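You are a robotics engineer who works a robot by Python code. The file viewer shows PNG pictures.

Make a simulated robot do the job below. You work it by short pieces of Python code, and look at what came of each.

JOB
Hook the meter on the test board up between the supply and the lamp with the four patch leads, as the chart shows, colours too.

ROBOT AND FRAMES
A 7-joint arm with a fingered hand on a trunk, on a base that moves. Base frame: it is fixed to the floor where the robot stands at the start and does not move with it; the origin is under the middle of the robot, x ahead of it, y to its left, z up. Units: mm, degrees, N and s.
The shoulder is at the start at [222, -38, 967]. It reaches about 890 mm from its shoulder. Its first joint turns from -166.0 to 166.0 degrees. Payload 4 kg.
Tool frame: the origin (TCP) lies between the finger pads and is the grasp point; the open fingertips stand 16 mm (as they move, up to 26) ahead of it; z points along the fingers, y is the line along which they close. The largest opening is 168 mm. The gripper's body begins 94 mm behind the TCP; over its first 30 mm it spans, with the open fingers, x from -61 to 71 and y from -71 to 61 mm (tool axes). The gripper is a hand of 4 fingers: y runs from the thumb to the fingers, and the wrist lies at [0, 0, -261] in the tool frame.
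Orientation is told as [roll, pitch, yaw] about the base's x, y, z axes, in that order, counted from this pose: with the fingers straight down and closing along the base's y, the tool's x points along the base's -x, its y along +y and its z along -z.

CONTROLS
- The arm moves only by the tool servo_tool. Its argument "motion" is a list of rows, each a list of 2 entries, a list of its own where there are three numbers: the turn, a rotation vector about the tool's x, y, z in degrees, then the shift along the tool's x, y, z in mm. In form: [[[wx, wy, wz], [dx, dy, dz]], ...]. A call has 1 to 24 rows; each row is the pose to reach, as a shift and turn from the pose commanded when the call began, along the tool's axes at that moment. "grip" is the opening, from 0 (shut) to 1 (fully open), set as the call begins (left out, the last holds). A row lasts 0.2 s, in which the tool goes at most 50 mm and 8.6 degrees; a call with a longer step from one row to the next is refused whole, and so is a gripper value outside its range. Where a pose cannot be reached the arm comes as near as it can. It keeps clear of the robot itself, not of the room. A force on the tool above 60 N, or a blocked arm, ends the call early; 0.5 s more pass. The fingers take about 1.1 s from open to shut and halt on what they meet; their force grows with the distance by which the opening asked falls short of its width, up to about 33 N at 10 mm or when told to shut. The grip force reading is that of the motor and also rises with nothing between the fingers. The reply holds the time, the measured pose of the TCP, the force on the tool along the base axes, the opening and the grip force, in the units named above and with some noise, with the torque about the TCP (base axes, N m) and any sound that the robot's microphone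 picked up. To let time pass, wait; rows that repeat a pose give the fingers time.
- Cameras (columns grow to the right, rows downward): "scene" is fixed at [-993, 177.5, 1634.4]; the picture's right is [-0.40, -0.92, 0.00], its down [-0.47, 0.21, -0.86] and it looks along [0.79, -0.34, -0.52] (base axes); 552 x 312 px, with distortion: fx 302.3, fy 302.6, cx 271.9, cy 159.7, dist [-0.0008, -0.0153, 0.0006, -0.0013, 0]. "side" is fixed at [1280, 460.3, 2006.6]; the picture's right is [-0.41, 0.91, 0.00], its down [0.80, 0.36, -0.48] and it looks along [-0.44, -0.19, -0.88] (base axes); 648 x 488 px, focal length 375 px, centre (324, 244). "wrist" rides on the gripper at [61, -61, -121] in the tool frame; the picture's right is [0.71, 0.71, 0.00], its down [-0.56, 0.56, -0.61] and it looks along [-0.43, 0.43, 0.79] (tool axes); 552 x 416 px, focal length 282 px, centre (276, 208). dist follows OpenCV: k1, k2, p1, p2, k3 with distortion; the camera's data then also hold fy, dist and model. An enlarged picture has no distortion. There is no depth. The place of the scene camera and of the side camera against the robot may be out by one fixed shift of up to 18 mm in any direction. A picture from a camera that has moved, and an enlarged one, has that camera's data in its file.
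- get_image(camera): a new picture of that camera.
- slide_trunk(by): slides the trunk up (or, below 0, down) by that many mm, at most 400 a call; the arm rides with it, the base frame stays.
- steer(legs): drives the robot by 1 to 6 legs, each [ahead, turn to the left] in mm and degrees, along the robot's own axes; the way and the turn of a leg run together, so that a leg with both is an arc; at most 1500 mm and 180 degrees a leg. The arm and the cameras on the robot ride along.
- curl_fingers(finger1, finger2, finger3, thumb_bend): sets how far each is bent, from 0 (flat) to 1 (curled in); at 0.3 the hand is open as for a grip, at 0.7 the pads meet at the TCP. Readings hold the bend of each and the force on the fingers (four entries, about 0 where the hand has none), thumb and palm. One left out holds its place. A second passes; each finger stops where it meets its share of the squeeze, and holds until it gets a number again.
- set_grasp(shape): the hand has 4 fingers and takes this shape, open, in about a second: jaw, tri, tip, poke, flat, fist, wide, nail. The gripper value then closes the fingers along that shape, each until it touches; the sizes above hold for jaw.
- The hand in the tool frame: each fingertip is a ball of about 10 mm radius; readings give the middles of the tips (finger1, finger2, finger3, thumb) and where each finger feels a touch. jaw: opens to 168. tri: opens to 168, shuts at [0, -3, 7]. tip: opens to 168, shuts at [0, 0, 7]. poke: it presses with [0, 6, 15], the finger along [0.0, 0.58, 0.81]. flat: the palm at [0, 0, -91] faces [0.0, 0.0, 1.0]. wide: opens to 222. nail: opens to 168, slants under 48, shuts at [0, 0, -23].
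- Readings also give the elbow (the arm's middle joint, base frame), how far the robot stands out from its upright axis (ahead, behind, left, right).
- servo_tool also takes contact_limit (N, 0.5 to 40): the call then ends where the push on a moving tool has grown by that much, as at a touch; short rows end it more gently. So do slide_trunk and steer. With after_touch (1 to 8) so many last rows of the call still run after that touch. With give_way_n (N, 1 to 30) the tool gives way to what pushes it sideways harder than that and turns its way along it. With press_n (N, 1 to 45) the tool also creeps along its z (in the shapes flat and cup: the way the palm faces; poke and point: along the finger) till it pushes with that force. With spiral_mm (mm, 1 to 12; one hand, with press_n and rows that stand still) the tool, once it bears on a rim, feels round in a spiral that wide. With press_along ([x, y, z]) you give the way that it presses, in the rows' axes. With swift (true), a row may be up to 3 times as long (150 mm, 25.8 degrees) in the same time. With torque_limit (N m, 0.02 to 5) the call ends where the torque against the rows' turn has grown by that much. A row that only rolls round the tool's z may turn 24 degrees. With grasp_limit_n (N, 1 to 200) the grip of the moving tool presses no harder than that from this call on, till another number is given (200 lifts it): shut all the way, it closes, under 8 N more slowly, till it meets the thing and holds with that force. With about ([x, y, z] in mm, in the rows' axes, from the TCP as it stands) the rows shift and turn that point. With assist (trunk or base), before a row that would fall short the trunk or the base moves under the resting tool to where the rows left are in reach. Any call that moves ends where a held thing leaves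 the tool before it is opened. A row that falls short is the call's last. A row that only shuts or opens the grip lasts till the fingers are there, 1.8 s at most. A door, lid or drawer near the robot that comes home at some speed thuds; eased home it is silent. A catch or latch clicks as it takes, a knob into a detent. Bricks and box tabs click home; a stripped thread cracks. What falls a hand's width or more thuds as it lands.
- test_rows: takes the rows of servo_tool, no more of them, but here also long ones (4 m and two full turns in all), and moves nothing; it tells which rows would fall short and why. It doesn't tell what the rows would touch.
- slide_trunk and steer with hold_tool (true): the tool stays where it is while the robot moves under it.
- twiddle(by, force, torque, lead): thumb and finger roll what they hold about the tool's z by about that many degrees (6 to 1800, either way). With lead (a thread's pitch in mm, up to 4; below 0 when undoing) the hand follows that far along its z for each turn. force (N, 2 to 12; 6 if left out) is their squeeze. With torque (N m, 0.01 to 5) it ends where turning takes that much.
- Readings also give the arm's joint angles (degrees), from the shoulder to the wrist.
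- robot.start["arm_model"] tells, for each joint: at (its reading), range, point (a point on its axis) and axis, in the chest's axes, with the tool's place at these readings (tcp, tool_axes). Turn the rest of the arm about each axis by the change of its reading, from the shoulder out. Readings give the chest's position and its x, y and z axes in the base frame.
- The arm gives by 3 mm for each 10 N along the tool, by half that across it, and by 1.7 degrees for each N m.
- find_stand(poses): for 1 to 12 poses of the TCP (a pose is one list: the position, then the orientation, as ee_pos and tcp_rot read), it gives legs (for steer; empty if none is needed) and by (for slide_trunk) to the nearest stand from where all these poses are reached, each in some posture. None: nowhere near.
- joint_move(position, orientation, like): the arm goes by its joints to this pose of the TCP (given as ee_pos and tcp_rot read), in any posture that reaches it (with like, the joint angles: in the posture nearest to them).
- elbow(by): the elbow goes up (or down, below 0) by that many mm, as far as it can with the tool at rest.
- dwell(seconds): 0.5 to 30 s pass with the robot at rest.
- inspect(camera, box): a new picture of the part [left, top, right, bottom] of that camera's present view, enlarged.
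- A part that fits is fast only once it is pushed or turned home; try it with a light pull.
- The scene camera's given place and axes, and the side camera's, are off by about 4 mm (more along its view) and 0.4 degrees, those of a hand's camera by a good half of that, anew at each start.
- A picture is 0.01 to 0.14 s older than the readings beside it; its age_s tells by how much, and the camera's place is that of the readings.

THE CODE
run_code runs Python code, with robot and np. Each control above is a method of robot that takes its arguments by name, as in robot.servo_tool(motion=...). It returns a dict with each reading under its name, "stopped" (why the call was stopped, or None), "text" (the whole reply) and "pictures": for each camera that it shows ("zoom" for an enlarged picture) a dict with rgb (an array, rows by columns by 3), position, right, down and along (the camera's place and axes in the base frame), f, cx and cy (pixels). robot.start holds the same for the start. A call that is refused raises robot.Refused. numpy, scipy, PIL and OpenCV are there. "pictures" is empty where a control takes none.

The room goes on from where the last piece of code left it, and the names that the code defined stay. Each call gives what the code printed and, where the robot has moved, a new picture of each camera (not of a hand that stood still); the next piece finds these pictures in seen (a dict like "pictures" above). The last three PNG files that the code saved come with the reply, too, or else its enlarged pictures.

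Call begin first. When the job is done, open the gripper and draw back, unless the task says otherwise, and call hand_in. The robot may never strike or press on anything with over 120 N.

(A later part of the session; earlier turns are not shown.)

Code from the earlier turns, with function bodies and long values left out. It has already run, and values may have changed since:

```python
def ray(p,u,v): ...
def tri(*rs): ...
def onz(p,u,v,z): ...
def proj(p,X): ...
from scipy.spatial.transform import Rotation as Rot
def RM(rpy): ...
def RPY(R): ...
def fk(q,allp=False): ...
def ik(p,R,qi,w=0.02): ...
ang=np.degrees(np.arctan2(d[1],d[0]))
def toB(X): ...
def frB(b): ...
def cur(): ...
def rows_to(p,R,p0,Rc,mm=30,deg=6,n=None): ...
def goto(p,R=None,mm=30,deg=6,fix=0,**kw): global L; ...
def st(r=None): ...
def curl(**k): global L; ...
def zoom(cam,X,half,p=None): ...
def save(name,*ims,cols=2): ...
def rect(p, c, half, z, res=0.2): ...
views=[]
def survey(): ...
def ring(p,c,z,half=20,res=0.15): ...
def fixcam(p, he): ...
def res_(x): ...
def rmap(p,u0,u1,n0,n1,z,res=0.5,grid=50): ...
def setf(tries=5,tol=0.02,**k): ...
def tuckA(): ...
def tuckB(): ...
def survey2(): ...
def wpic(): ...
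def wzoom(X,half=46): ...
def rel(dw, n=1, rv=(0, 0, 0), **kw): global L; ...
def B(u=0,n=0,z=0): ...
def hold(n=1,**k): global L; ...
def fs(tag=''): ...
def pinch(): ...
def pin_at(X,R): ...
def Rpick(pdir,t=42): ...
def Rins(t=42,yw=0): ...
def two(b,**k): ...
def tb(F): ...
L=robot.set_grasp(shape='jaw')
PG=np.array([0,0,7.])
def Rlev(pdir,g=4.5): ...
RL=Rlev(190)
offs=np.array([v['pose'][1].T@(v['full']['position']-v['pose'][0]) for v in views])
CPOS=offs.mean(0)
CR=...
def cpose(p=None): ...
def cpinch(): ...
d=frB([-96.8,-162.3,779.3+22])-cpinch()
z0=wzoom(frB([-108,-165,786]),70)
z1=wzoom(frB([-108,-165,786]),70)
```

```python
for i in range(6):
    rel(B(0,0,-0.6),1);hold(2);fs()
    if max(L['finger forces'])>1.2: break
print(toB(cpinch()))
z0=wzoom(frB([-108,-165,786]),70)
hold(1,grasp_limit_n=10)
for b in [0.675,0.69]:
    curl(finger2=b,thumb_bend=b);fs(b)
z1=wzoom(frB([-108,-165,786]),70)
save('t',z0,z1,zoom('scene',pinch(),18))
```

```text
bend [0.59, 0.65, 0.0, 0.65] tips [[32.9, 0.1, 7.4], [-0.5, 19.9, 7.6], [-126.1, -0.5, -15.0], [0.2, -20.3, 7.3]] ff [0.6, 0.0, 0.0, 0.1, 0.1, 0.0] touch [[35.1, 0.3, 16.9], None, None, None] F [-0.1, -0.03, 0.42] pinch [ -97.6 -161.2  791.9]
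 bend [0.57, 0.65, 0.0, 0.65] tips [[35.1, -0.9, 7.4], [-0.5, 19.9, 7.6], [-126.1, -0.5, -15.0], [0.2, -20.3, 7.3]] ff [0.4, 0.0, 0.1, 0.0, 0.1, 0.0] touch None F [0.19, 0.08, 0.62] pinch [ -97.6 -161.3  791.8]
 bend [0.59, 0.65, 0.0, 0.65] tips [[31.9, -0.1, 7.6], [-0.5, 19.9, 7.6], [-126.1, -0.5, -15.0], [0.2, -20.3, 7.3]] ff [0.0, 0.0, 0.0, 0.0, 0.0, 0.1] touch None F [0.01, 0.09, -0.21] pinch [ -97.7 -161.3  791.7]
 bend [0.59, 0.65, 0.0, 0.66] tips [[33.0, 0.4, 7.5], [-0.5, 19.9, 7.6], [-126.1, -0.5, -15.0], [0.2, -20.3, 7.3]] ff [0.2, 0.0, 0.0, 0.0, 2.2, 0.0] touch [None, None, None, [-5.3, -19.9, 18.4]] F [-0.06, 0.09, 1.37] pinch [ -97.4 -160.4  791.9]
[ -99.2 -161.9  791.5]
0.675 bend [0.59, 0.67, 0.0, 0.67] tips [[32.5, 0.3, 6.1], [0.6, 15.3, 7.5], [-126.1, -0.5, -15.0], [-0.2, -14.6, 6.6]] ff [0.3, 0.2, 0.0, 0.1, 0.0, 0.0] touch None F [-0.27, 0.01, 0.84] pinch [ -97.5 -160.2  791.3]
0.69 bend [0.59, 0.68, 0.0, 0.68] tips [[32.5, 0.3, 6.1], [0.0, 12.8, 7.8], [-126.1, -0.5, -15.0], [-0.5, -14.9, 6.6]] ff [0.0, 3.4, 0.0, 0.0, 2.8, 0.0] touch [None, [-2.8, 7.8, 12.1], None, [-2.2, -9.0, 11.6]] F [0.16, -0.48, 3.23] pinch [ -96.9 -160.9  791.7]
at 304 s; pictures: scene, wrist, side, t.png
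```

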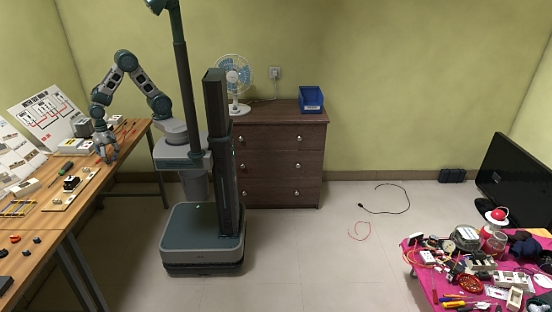

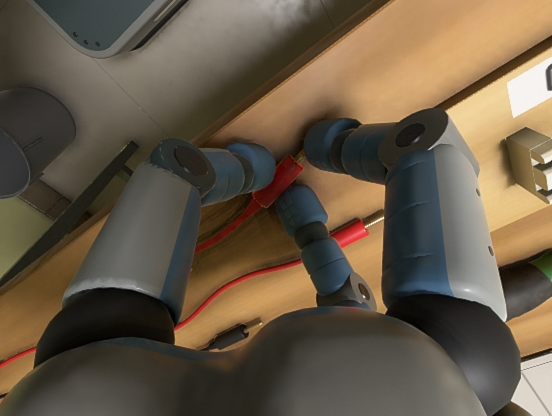

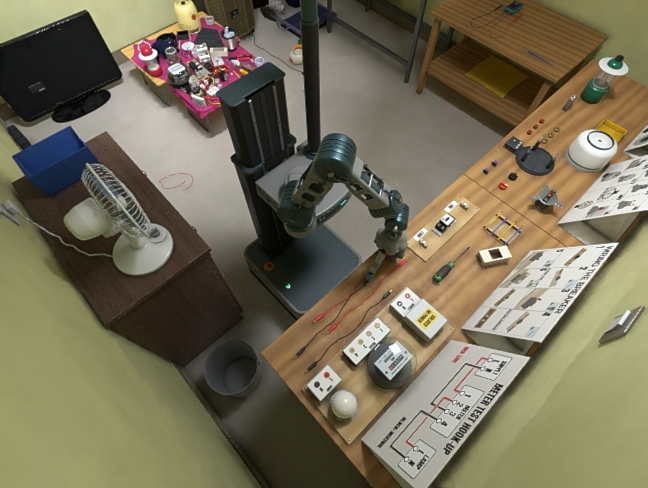

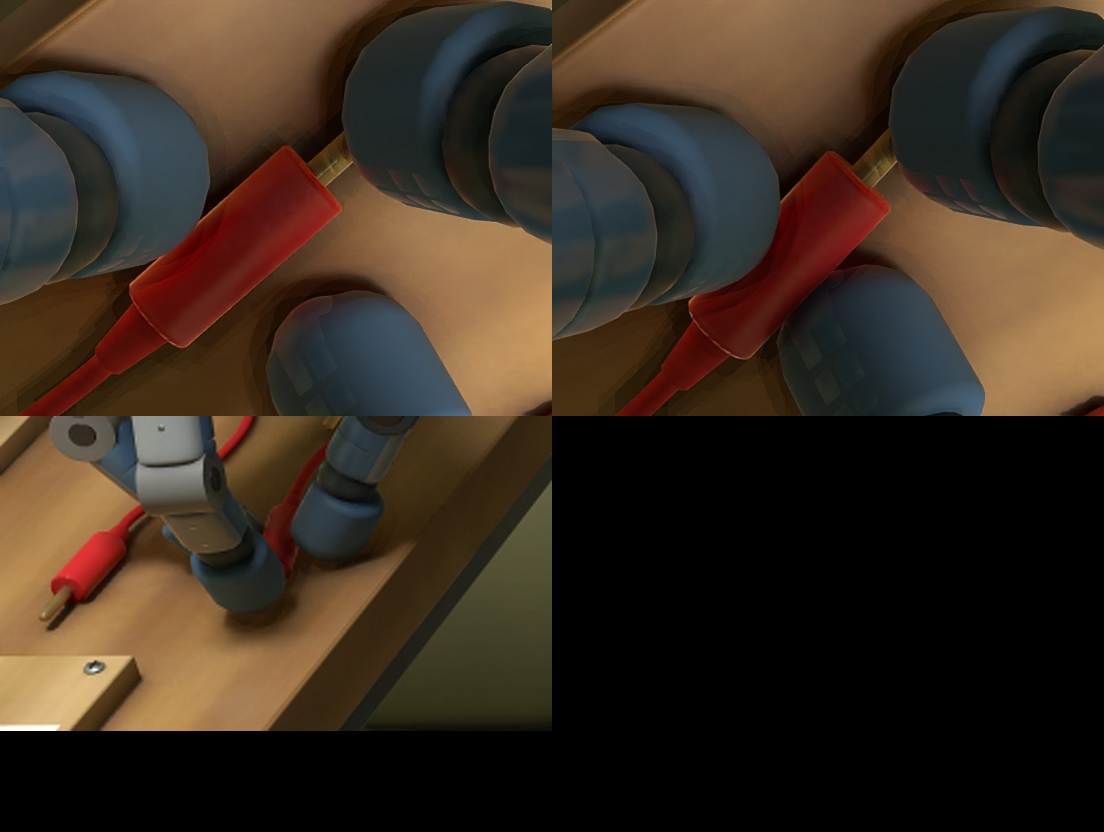

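```python
rel(B(0,0,3),3);fs()
rel(B(0,0,10),4);fs()
z1=wzoom(pinch(),70)
save('t',z1,zoom('scene',pinch(),18))
```

```text
bend [0.59, 0.68, 0.0, 0.7] tips [[32.5, 0.3, 6.1], [0.0, 13.0, 7.2], [-126.1, -0.5, -15.0], [0.2, -13.0, 8.5]] ff [0.0, 3.5, 0.0, 0.1, 4.0, 0.0] touch [None, [-0.1, 5.9, 9.3], None, [-1.0, -7.0, 11.3]] F [-0.1, -0.1, 0.6] pinch [ -98.1 -162.3  793.7]
 bend [0.59, 0.68, 0.0, 0.7] tips [[32.5, 0.3, 6.1], [0.0, 13.0, 7.2], [-126.1, -0.5, -15.0], [0.2, -13.0, 8.5]] ff [0.1, 3.5, 0.1, 0.0, 3.6, 0.1] touch [None, [-0.4, 5.7, 9.4], None, [0.6, -6.0, 8.9]] F [-0.2, -0.5, 0.0] pinch [ -97.1 -161.4  803.7]
at 306 s; pictures: scene, wrist, side, t.png
```

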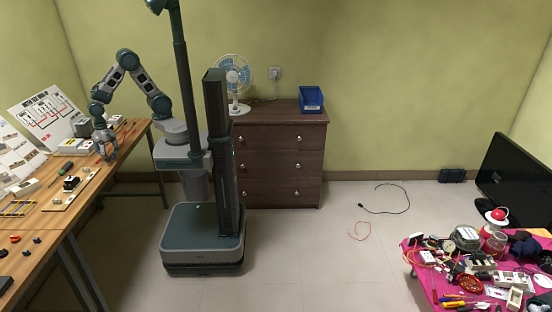

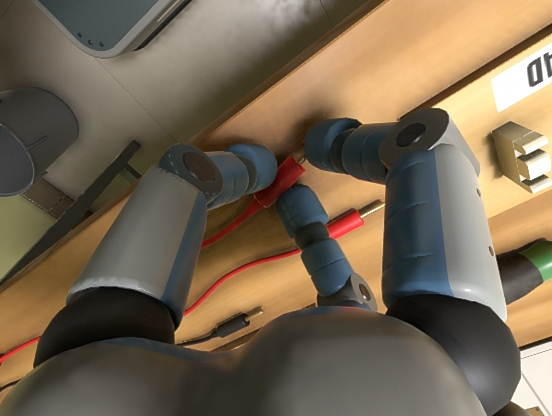

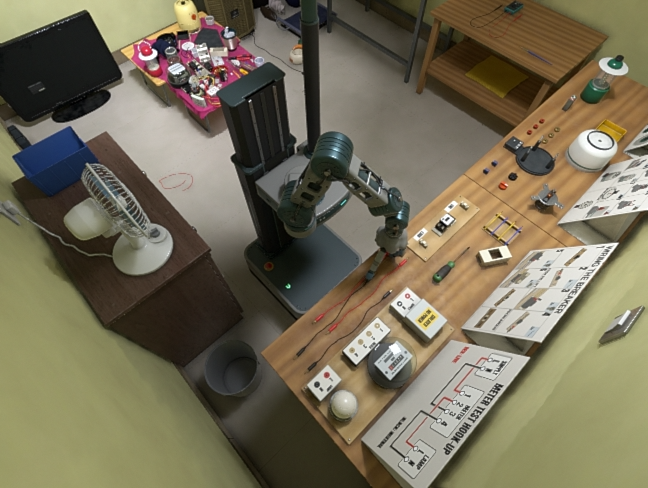

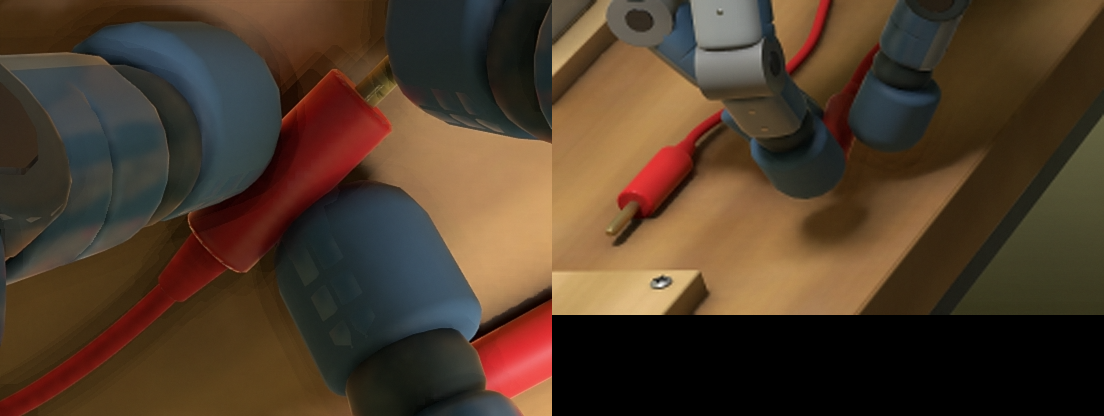

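```python
rel(B(15,8,45),6);fs()
ims=[]
def look():
    return wzoom(pinch()+cur()[1]@np.array([8,0,12]),75)
ims.append(look())
for b in [0.62,0.645,0.665]:
    curl(finger1=b);fs(b);ims.append(look())
save('t',*ims)
save('t2',zoom('scene',pinch(),22))
```

```text
bend [0.59, 0.68, 0.0, 0.7] tips [[32.5, 0.3, 6.1], [0.0, 13.0, 7.2], [-126.1, -0.5, -15.0], [0.2, -13.0, 8.5]] ff [0.0, 3.5, 0.0, 0.0, 3.5, 0.0] touch [None, [0.5, 6.6, 9.2], None, [-0.1, -6.5, 9.8]] F [-0.7, -0.4, 0.3] pinch [ -82.6 -153.4  849.9]
0.62 bend [0.62, 0.67, 0.0, 0.7] tips [[25.3, 1.2, 6.7], [0.3, 14.3, 7.7], [-126.1, -0.5, -15.0], [-0.2, -13.2, 8.0]] ff [0.1, 3.0, 0.0, 0.0, 3.0, 0.0] touch [None, [1.1, 7.3, 9.8], None, [0.5, -5.3, 7.2]] F [0.07, 0.05, -0.03] pinch [ -82.7 -153.5  849.7]
0.645 bend [0.63, 0.67, 0.0, 0.69] tips [[24.1, -0.5, 8.3], [-0.1, 15.6, 8.5], [-126.1, -0.5, -15.0], [-0.7, -10.9, 7.1]] ff [1.8, 4.2, 0.1, 0.0, 4.8, 0.0] touch [[16.8, -1.4, 12.2], [-0.7, 7.8, 9.3], None, [-0.1, -4.6, 8.4]] F [0.13, -0.1, -0.01] pinch [ -82.7 -153.5  849.7]
0.665 bend [0.66, 0.7, 0.0, 0.69] tips [[16.8, -0.5, 7.0], [-0.4, 10.3, 6.0], [-126.1, -0.5, -15.0], [0.1, -12.1, 7.2]] ff [0.0, 0.0, 0.0, 0.0, 0.1, 0.0] touch None F [-0.22, -0.19, -0.33] pinch [ -82.7 -153.5  849.8]
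at 311 s; pictures: scene, wrist, side, t.png, t2.png
```

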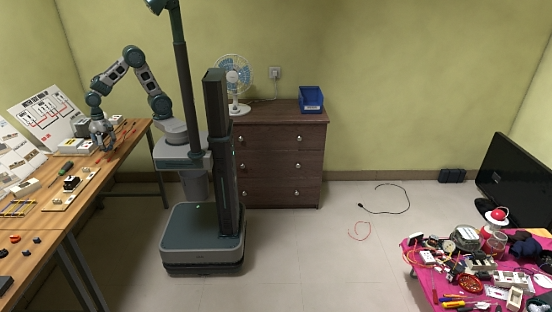

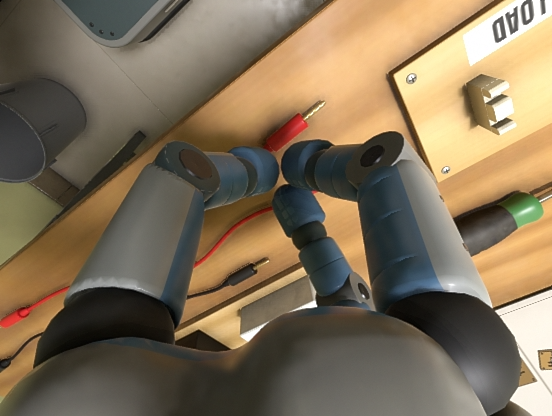

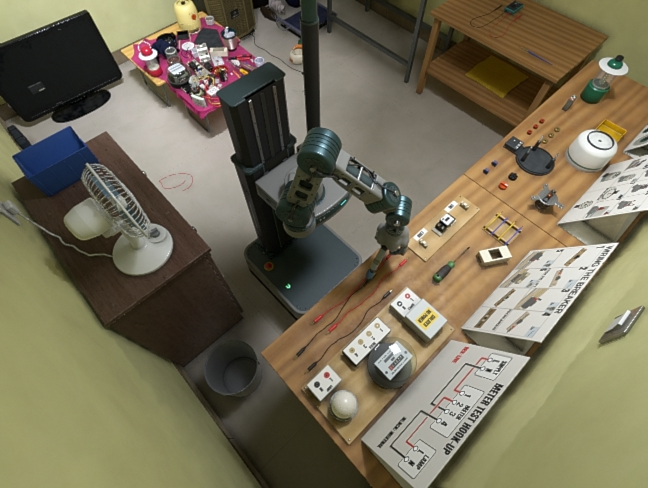

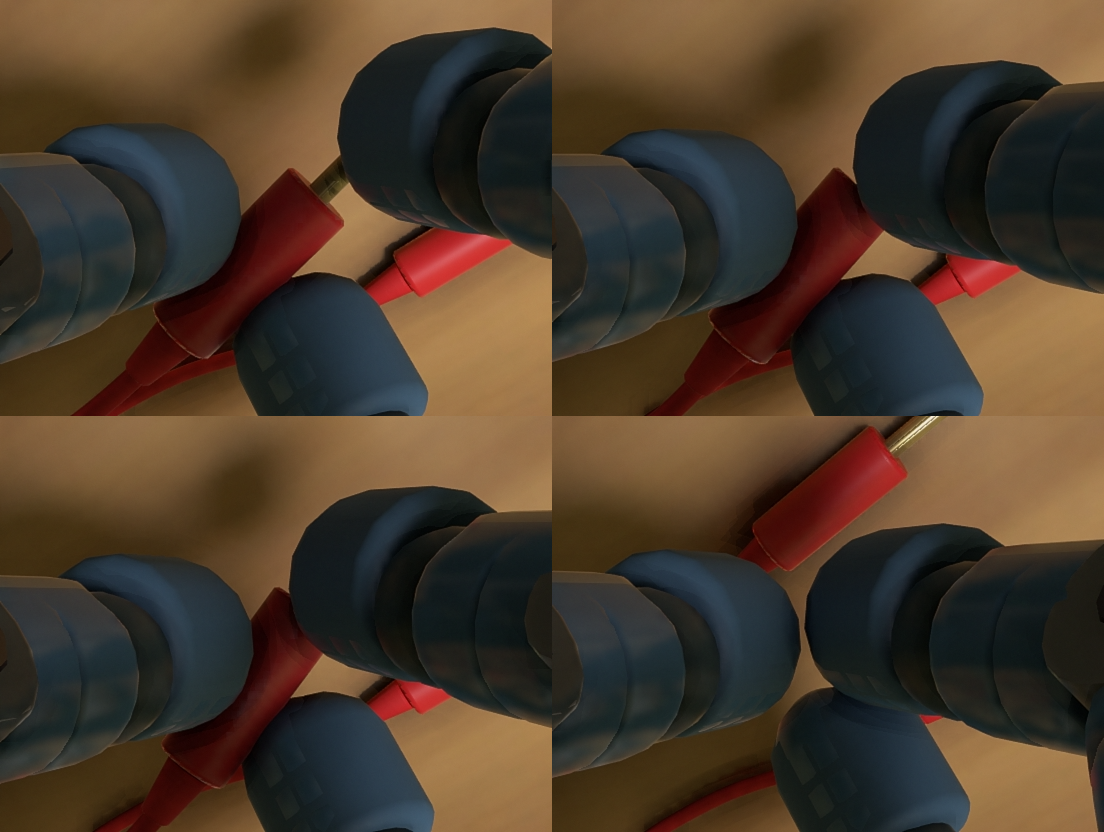

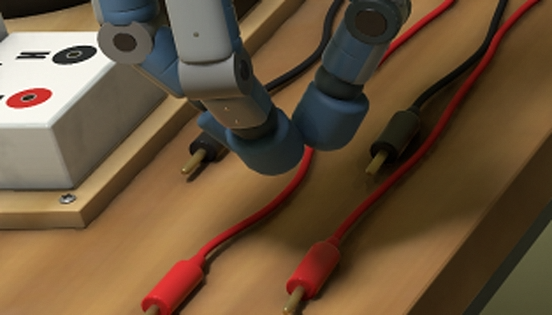

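```python
hold(1,grasp_limit_n=200)
setf(finger1=0.45,finger2=0.6,thumb_bend=0.45,finger3=0.0)
goto(pin_at(frB([-85,-163,779.3+45]),RL),RL);fs()
z1=wzoom(frB([-95,-165,786]),80)
sp2=zoom('side',frB([150,-100,786]),100)
save('t',z1,rmap(z1,-135,-55,-195,-135,786,0.15,10))
sd=robot.get_image(camera='side')['pictures']['side']
```

```text
bend [0.45, 0.6, 0.0, 0.45] tips [[62.4, -0.2, 7.1], [0.7, 31.0, 6.5], [-126.1, -0.5, -15.0], [0.2, -63.0, 7.1]] ff [0.0, 0.0, 0.0, 0.0, 0.0, 0.1] touch None F [-0.2, -0.9, 0.1] pinch [ -85.4 -163.6  823.6]
at 314 s; pictures: scene, wrist, side, t.png
```

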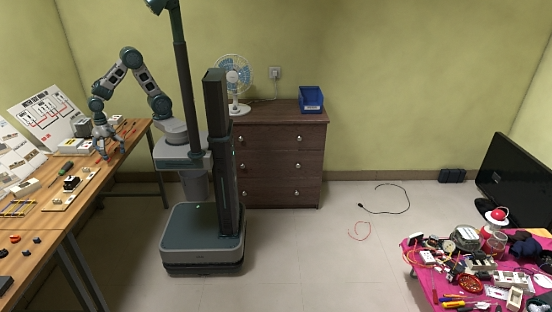

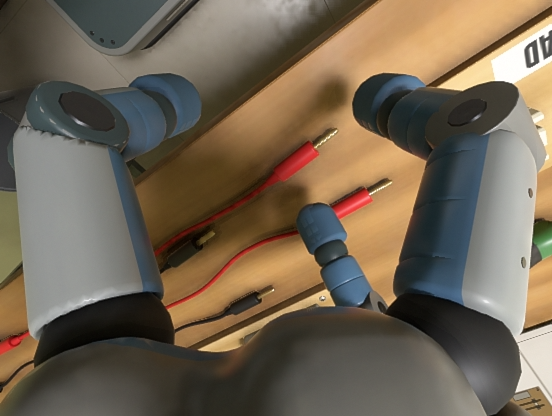

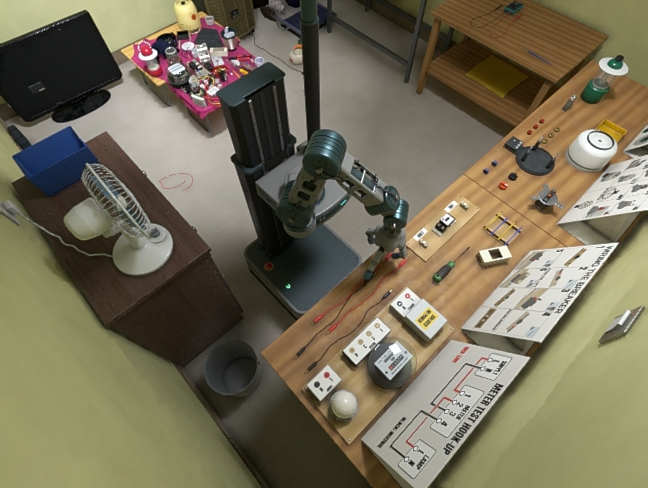

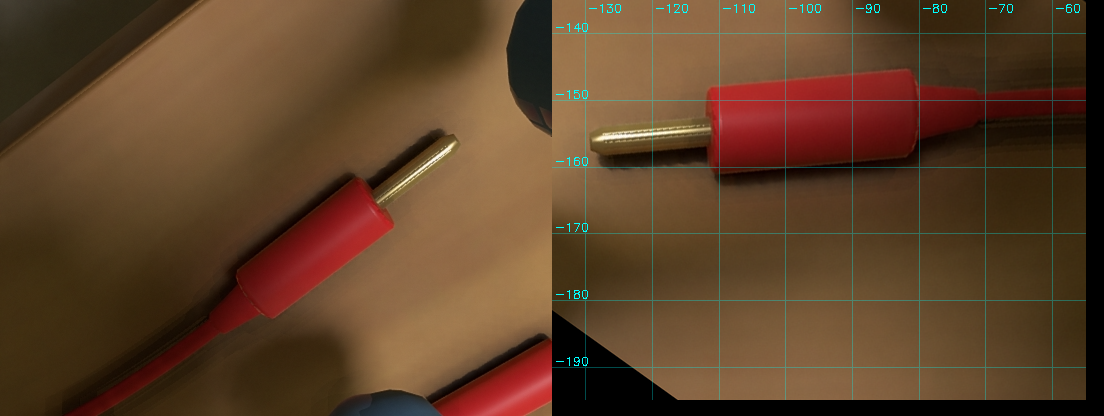

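```python
def cmove(X,n=2,tol=0.5,it=3,**kw):
    for i in range(it):
        d=np.array(X)-cpinch()
        if np.linalg.norm(d)<tol: break
        rel(d,max(1,int(np.ceil(np.linalg.norm(d)/8))),**kw)
def lever(tip,rear,back=41,g=4.5,op=0.655):
    global RL
    tip=np.array(tip,float);rear=np.array(rear,float);a=(tip-rear)/np.linalg.norm(tip-rear)
    pd=np.degrees(np.arctan2(a[1],a[0]));c=tip-back*a;RL=Rlev(pd,g)
    hold(1,grasp_limit_n=200)
    setf(finger1=0.59,finger2=op,thumb_bend=op,finger3=0.0,tol=0.008,tries=4)
    goto(pin_at(frB([c[0],c[1],779.3+26]),RL),RL)
    cmove(frB([c[0],c[1],779.3+23]),tol=0.8)
    z0=wzoom(frB([*(tip-28*a),786]),70)
    rel(B(0,0,793.5-cpinch()[2]),6,contact_limit=4);fs('low')
    for i in range(7):
        if max(L['finger forces'][1],L['finger forces'][4])>0.7 or max(L['finger forces'])>3: break
        rel(B(0,0,-0.7),1)
    fs('down');print(toB(cpinch()))
    z1=wzoom(frB([*(tip-28*a),786]),70)
    return z0,z1
def close():
    hold(1,grasp_limit_n=10)
    for b in [0.675,0.695]:
        curl(finger2=b,thumb_bend=b);fs(b)
    z=look()
    rel(B(0,0,3),3);fs('up3')
    return z
ims=lever((-129.3,-156.3),(-80.5,-152))
z2=close()
rel(B(0,0,12),4);fs()
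save('t',*ims,z2,look())
```

```text
low bend [0.59, 0.65, 0.0, 0.65] tips [[32.6, -0.7, 7.2], [-0.8, 20.2, 7.5], [-126.1, -0.5, -15.0], [0.4, -20.0, 7.1]] ff [0.4, 0.0, 0.2, 0.0, 0.0, 0.0] touch [[33.6, 0.9, 16.8], None, None, None] F [-0.7, 0.4, -0.7] pinch [ -88.9 -151.   792.4]
down bend [0.59, 0.65, 0.0, 0.65] tips [[31.7, 0.4, 6.9], [-0.8, 20.2, 7.5], [-126.1, -0.5, -15.0], [0.4, -20.0, 7.1]] ff [3.1, 0.0, 0.0, 0.1, 0.0, 0.1] touch [[34.3, -0.5, 18.5], None, None, None] F [-1.1, -0.5, 3.1] pinch [ -90.1 -152.4  793.8]
[ -90.9 -152.3  792.4]
0.675 bend [0.59, 0.67, 0.0, 0.67] tips [[32.1, -0.3, 6.3], [-0.1, 16.2, 6.8], [-126.1, -0.5, -15.0], [-0.1, -16.2, 7.2]] ff [1.3, 0.0, 0.1, 0.1, 0.0, 0.0] touch [[32.4, -0.7, 16.8], None, None, None] F [-0.65, -0.04, 2.07] pinch [ -89.3 -151.9  792.4]
0.695 bend [0.59, 0.68, 0.0, 0.69] tips [[33.0, 0.5, 6.5], [-0.3, 14.1, 8.1], [-126.1, -0.5, -15.0], [0.2, -13.9, 6.9]] ff [0.1, 3.9, 0.0, 0.0, 1.9, 0.1] touch [None, [-2.5, 10.7, 12.7], None, [-0.2, -6.1, 8.0]] F [0.23, -0.04, 2.91] pinch [ -89.2 -151.3  792.8]
up3 bend [0.59, 0.69, 0.0, 0.68] tips [[33.0, 0.5, 6.5], [0.3, 10.9, 7.3], [-126.1, -0.5, -15.0], [0.3, -16.7, 9.0]] ff [0.0, 1.2, 0.0, 0.1, 1.1, 0.1] touch [None, [-0.1, 3.9, 8.7], None, [0.5, -9.1, 7.3]] F [0.0, 0.2, -0.1] pinch [ -89.9 -152.7  794. ]
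 bend [0.59, 0.66, 0.0, 0.7] tips [[33.0, 0.5, 6.5], [0.1, 14.8, 9.0], [-126.1, -0.5, -15.0], [-0.2, -11.1, 8.1]] ff [0.1, 4.5, 0.0, 0.0, 4.5, 0.1] touch [None, [0.1, 7.1, 7.9], None, [-0.1, -4.4, 8.3]] F [-0.2, -0.2, -0.2] pinch [ -90.4 -152.4  806.2]
at 327 s; pictures: scene, wrist, side, t.png
```

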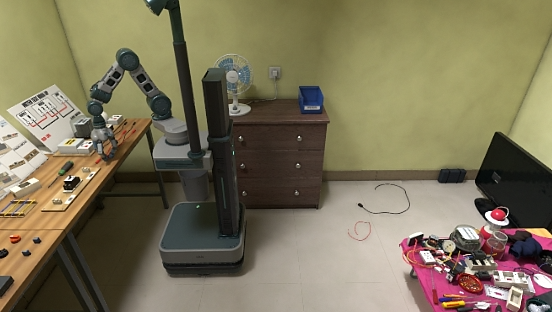

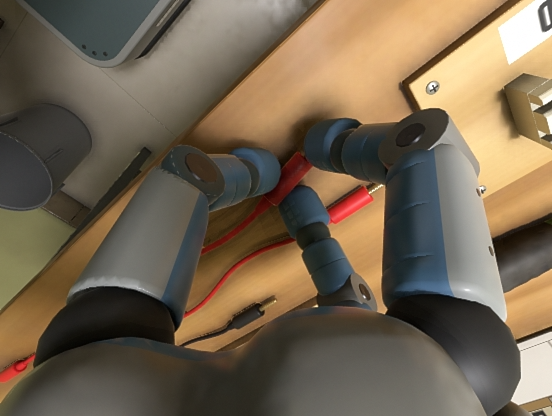

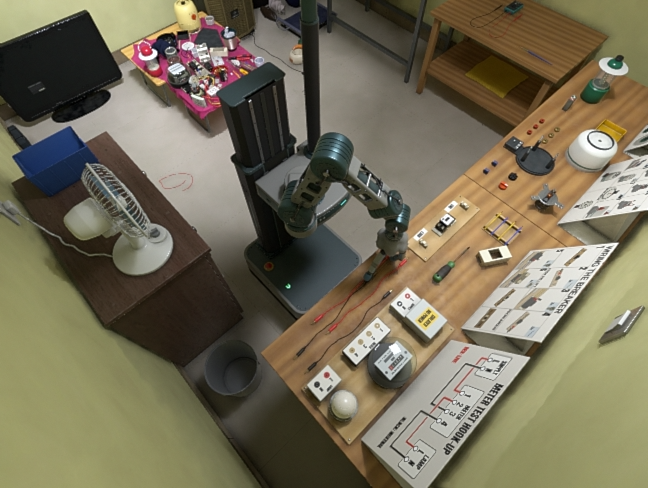

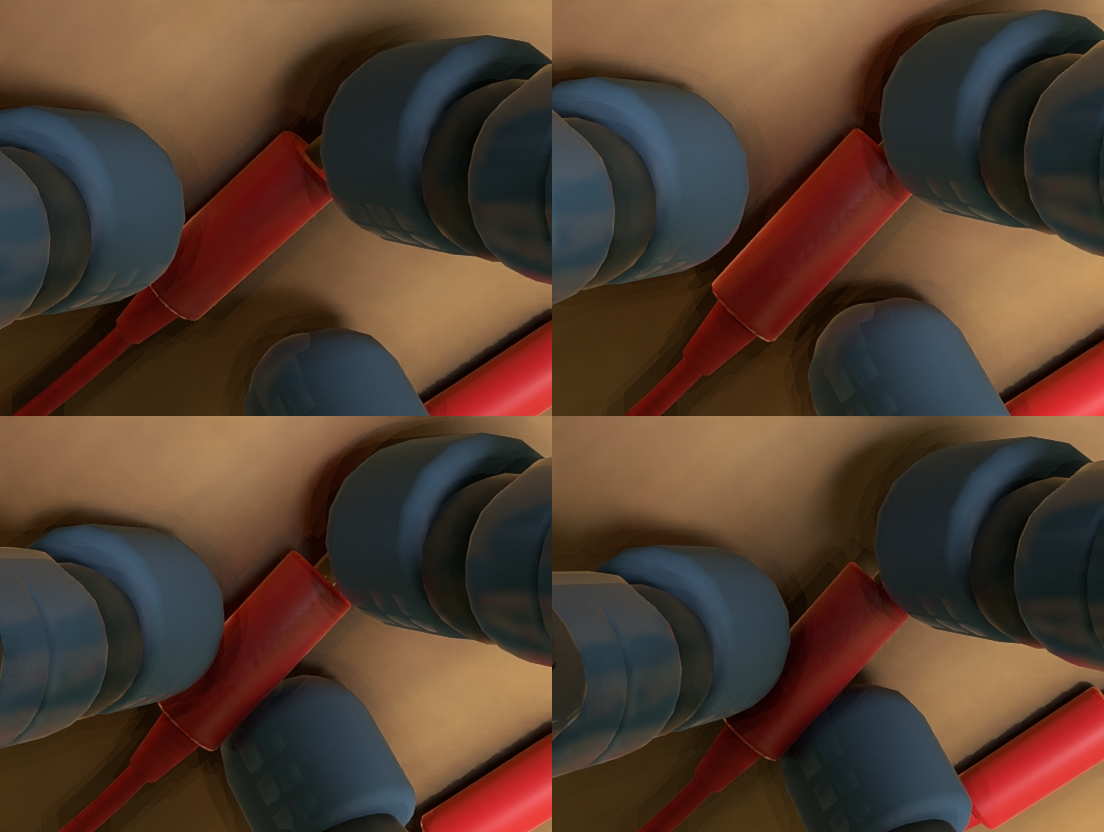

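```python
def rot_pinch(R,X=None,mm=12,deg=5):
    X=pinch() if X is None else X
    return goto(pin_at(X,R),R,mm=mm,deg=deg)
rot_pinch(Rlev(150,0),frB([-65,-130,830]));fs()
save('t',look(),zoom('scene',pinch()+B(40,0,0),30),zoom('side',pinch()+B(40,0,0),50))
```

```text
bend [0.59, 0.66, 0.0, 0.7] tips [[33.0, 0.5, 6.5], [0.1, 14.8, 9.0], [-126.1, -0.5, -15.0], [-0.2, -11.1, 8.1]] ff [0.0, 4.5, 0.0, 0.1, 4.6, 0.0] touch [None, [0.2, 8.3, 8.3], None, [0.0, -4.8, 8.3]] F [0.1, 0.5, -0.2] pinch [ -63.8 -129.6  830.2]
at 329 s; pictures: scene, wrist, side, t.png
```

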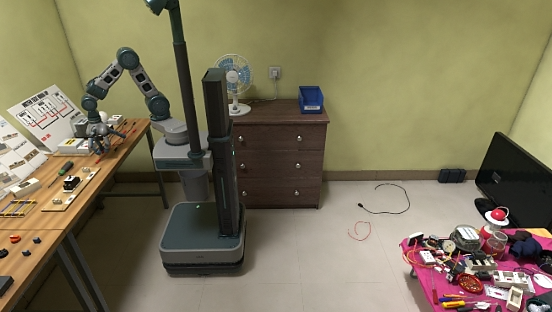

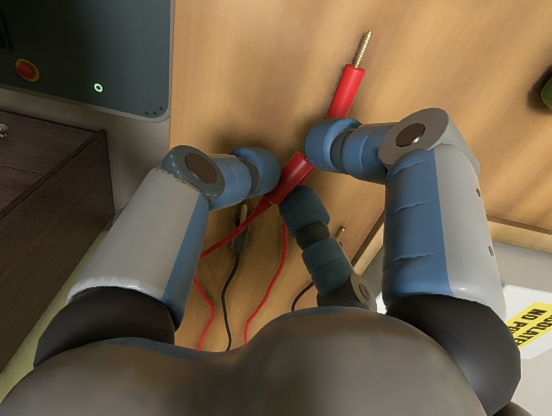

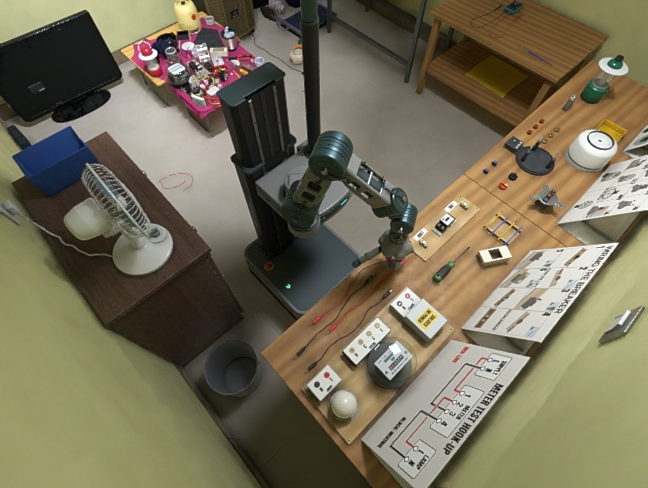

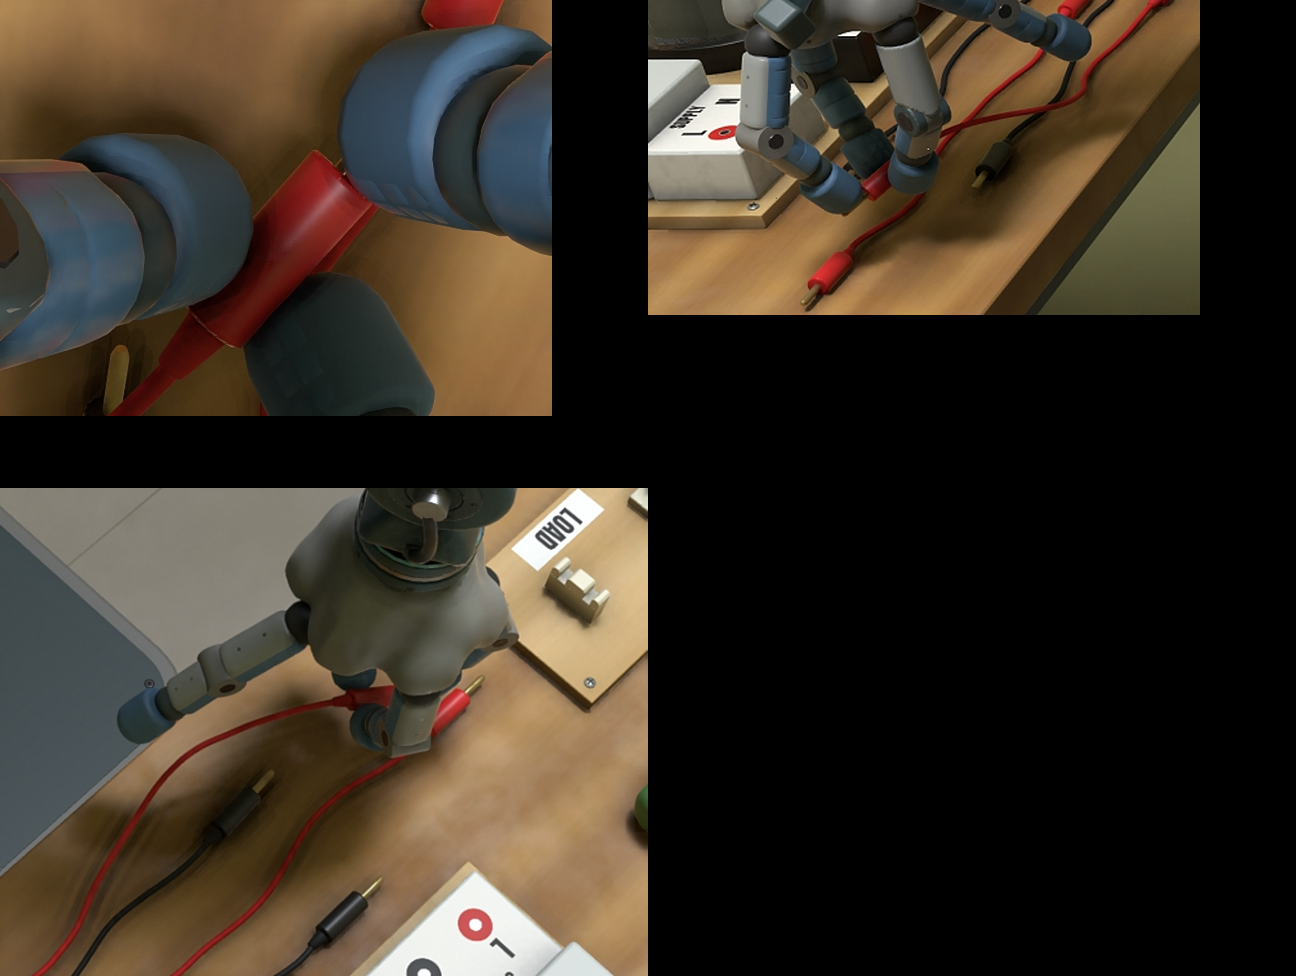

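```python
ims=[]
for b in [0.61,0.625,0.635]:
    curl(finger1=b);fs(b);ims.append(look())
save('t',*ims,zoom('scene',pinch()+B(20,0,0),24))
save('t2',zoom('side',pinch()+B(40,0,0),50))
```

```text
0.61 bend [0.61, 0.67, 0.0, 0.7] tips [[28.4, 0.8, 5.5], [-0.5, 13.7, 9.3], [-126.1, -0.5, -15.0], [-0.2, -13.2, 9.0]] ff [0.5, 3.4, 0.1, 0.0, 3.5, 0.1] touch [[22.3, -0.4, 13.1], [-1.0, 6.3, 7.3], None, [0.0, -5.8, 7.9]] F [0.01, -0.08, -0.28] pinch [ -63.6 -129.9  830.1]
0.625 bend [0.61, 0.67, 0.0, 0.7] tips [[27.1, 0.3, 7.7], [-0.5, 13.7, 9.3], [-126.1, -0.5, -15.0], [-0.2, -13.2, 9.0]] ff [0.0, 3.1, 0.0, 0.0, 3.1, 0.0] touch [None, [-0.5, 6.9, 9.4], None, [-0.2, -5.2, 8.0]] F [0.15, -0.24, 0.02] pinch [ -63.6 -129.9  830. ]
0.635 bend [0.63, 0.67, 0.0, 0.7] tips [[24.0, 0.0, 6.2], [-0.5, 13.7, 9.3], [-126.1, -0.5, -15.0], [-0.2, -13.2, 9.0]] ff [0.2, 3.1, 0.1, 0.1, 3.0, 0.0] touch [None, [-0.4, 6.7, 8.6], None, [-0.4, -5.1, 7.7]] F [0.0, 0.16, 0.0] pinch [ -63.6 -129.9  830. ]
at 334 s; pictures: scene, wrist, side, t.png, t2.png
```

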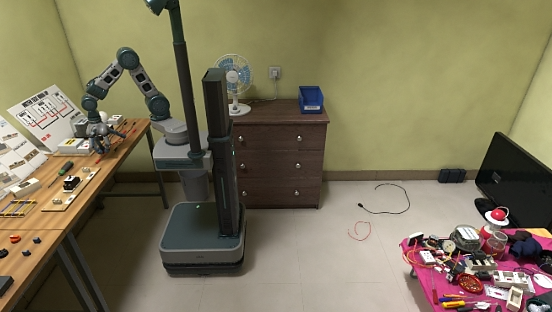

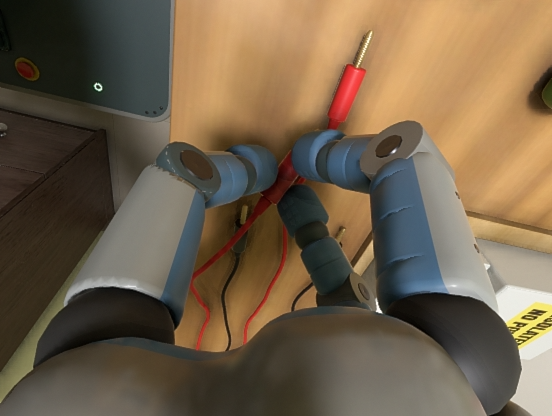

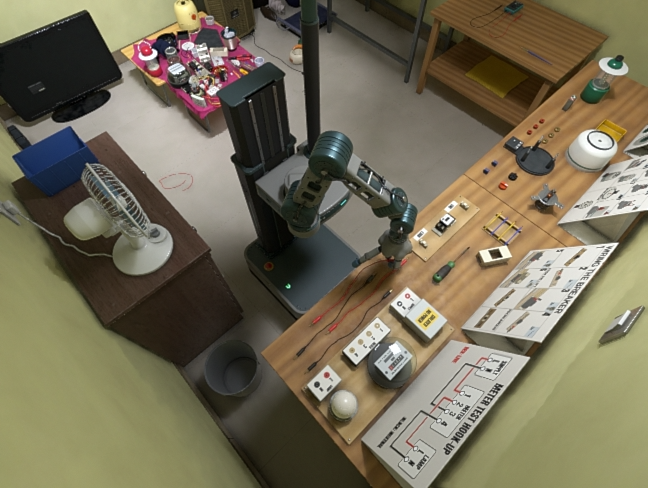

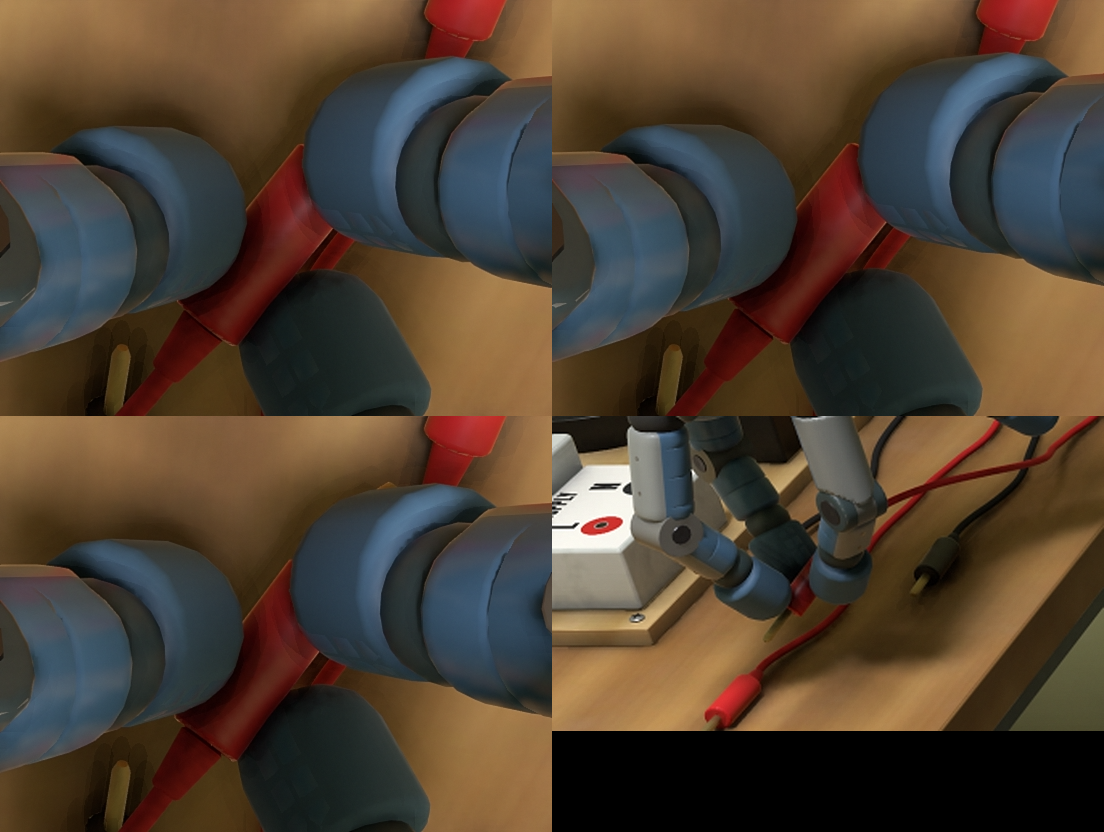

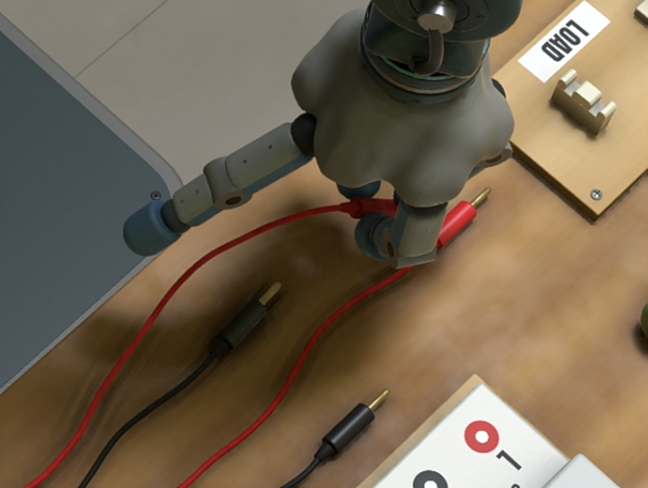

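```python
ims=[]
hold(1,grasp_limit_n=10)
for b in [0.45,0.57,0.62]:
    setf(finger3=b,tol=0.012);fs(b);ims.append(zoom('side',pinch()+B(30,0,0),36))
save('t',*ims,zoom('scene',pinch()+B(20,0,0),24))
save('t2',look())
```

```text
0.45 bend [0.63, 0.67, 0.37, 0.69] tips [[24.0, 0.0, 6.2], [0.2, 14.9, 9.0], [-78.3, -0.6, 9.3], [0.1, -12.1, 7.3]] ff [0.2, 3.6, 0.0, 0.0, 3.6, 0.0] touch [None, [-0.7, 7.0, 7.3], None, [0.1, -3.6, 6.9]] F [0.03, 0.04, 0.18] pinch [ -63.6 -129.9  830.1]
0.57 bend [0.63, 0.66, 0.56, 0.71] tips [[24.0, 0.0, 6.2], [0.0, 15.8, 9.5], [-39.6, -1.0, 6.6], [-0.8, -11.1, 6.8]] ff [0.0, 3.6, 0.0, 0.0, 3.7, 0.1] touch [None, [-0.3, 8.7, 8.2], None, [-0.2, -2.6, 7.6]] F [-0.18, 0.06, 0.03] pinch [ -63.6 -129.9  830. ]
0.62 bend [0.63, 0.66, 0.62, 0.69] tips [[24.0, 0.0, 6.2], [-0.1, 16.2, 9.0], [-26.7, -0.1, 6.9], [-0.3, -11.6, 6.2]] ff [0.0, 3.5, 0.0, 0.0, 3.5, 0.0] touch [None, [0.3, 7.9, 8.2], None, [-0.1, -3.3, 7.2]] F [0.06, -0.16, -0.05] pinch [ -63.6 -129.9  830. ]
at 345 s; pictures: scene, wrist, side, t.png, t2.png
```

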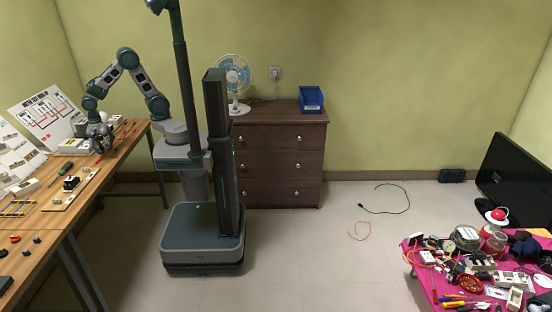

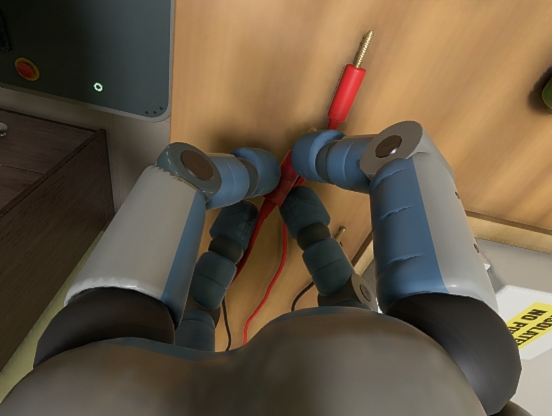

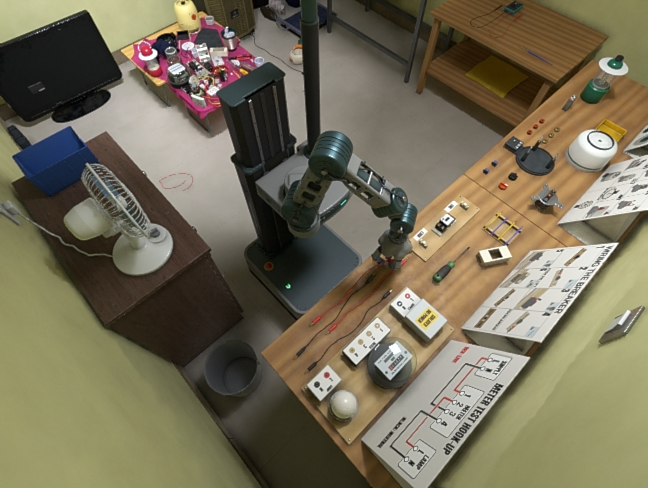

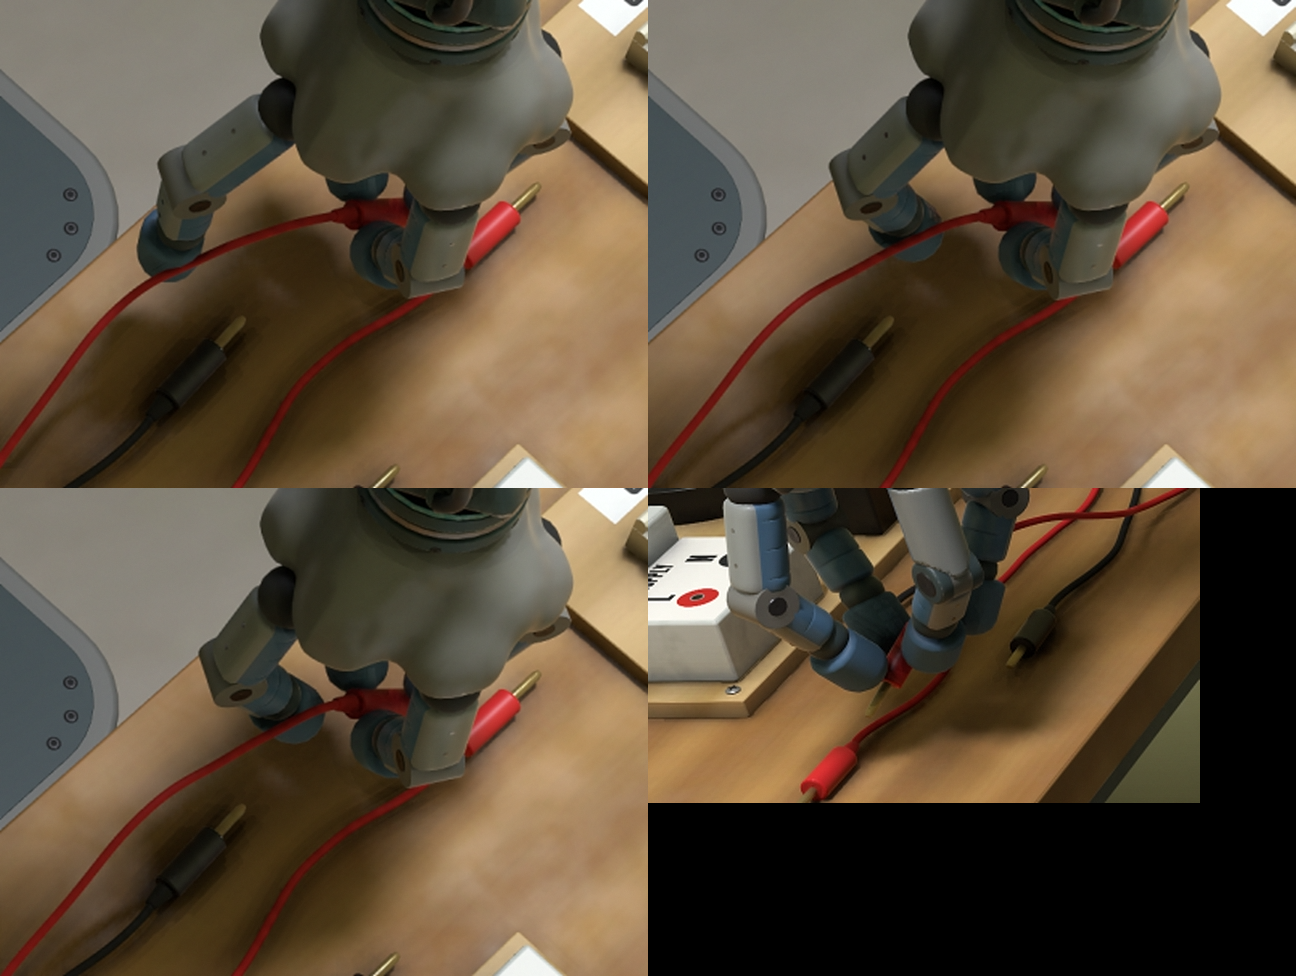

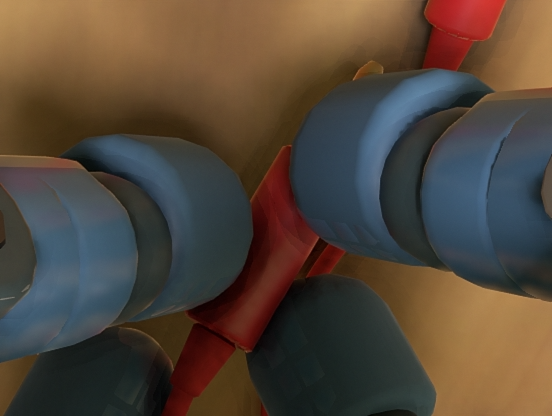

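```python
ims=[]
for b1,b3 in [(0.635,0.645),(0.645,0.665),(0.66,0.675),(0.675,0.68)]:
    curl(finger1=b1,finger3=b3);fs((b1,b3));ims.append(look())
    if L['finger forces'][1]<0.3: break
save('t',*ims)
save('t2',zoom('scene',pinch(),16))
```

```text
(0.635, 0.645) bend [0.63, 0.67, 0.63, 0.69] tips [[24.0, 0.0, 6.2], [-0.4, 15.1, 8.0], [-22.9, 0.2, 6.7], [-0.1, -11.8, 7.8]] ff [0.0, 3.0, 0.0, 0.0, 2.9, 0.0] touch [None, [-0.6, 6.2, 7.8], None, [0.5, -4.6, 8.5]] F [0.07, -0.09, -0.09] pinch [ -63.6 -129.9  830. ]
(0.645, 0.665) bend [0.64, 0.67, 0.65, 0.69] tips [[22.6, 0.3, 6.8], [-0.2, 15.1, 8.7], [-20.4, 0.0, 8.2], [-0.1, -12.1, 6.1]] ff [0.0, 3.4, 0.6, 0.0, 3.4, 0.0] touch [None, [-0.6, 8.5, 6.8], [-13.3, 2.2, 2.9], [0.7, -4.4, 8.7]] F [0.04, -0.26, -0.16] pinch [ -63.6 -129.9  830. ]
(0.66, 0.675) bend [0.66, 0.67, 0.67, 0.69] tips [[17.8, -0.6, 6.8], [-0.4, 15.1, 8.3], [-16.1, 0.2, 7.4], [0.1, -11.9, 6.3]] ff [0.7, 2.9, 2.5, 0.2, 2.6, 0.0] touch [[11.9, -1.3, 12.2], [-0.7, 7.5, 7.2], [-7.9, 0.0, 7.2], [0.1, -3.7, 7.4]] F [-0.16, 0.25, -0.09] pinch [ -63.6 -129.9  830. ]
(0.675, 0.68) bend [0.66, 0.67, 0.67, 0.69] tips [[16.9, -0.1, 7.2], [-0.4, 15.1, 8.3], [-16.4, -0.8, 7.8], [0.1, -11.9, 6.3]] ff [2.0, 2.7, 3.8, 0.0, 2.6, 0.1] touch [[11.3, 0.1, 12.6], [-0.7, 8.3, 7.2], [-8.8, 0.7, 7.7], [1.0, -3.8, 7.8]] F [0.18, -0.31, -0.08] pinch [ -63.6 -129.9  830. ]
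at 350 s; pictures: scene, wrist, side, t.png, t2.png
```

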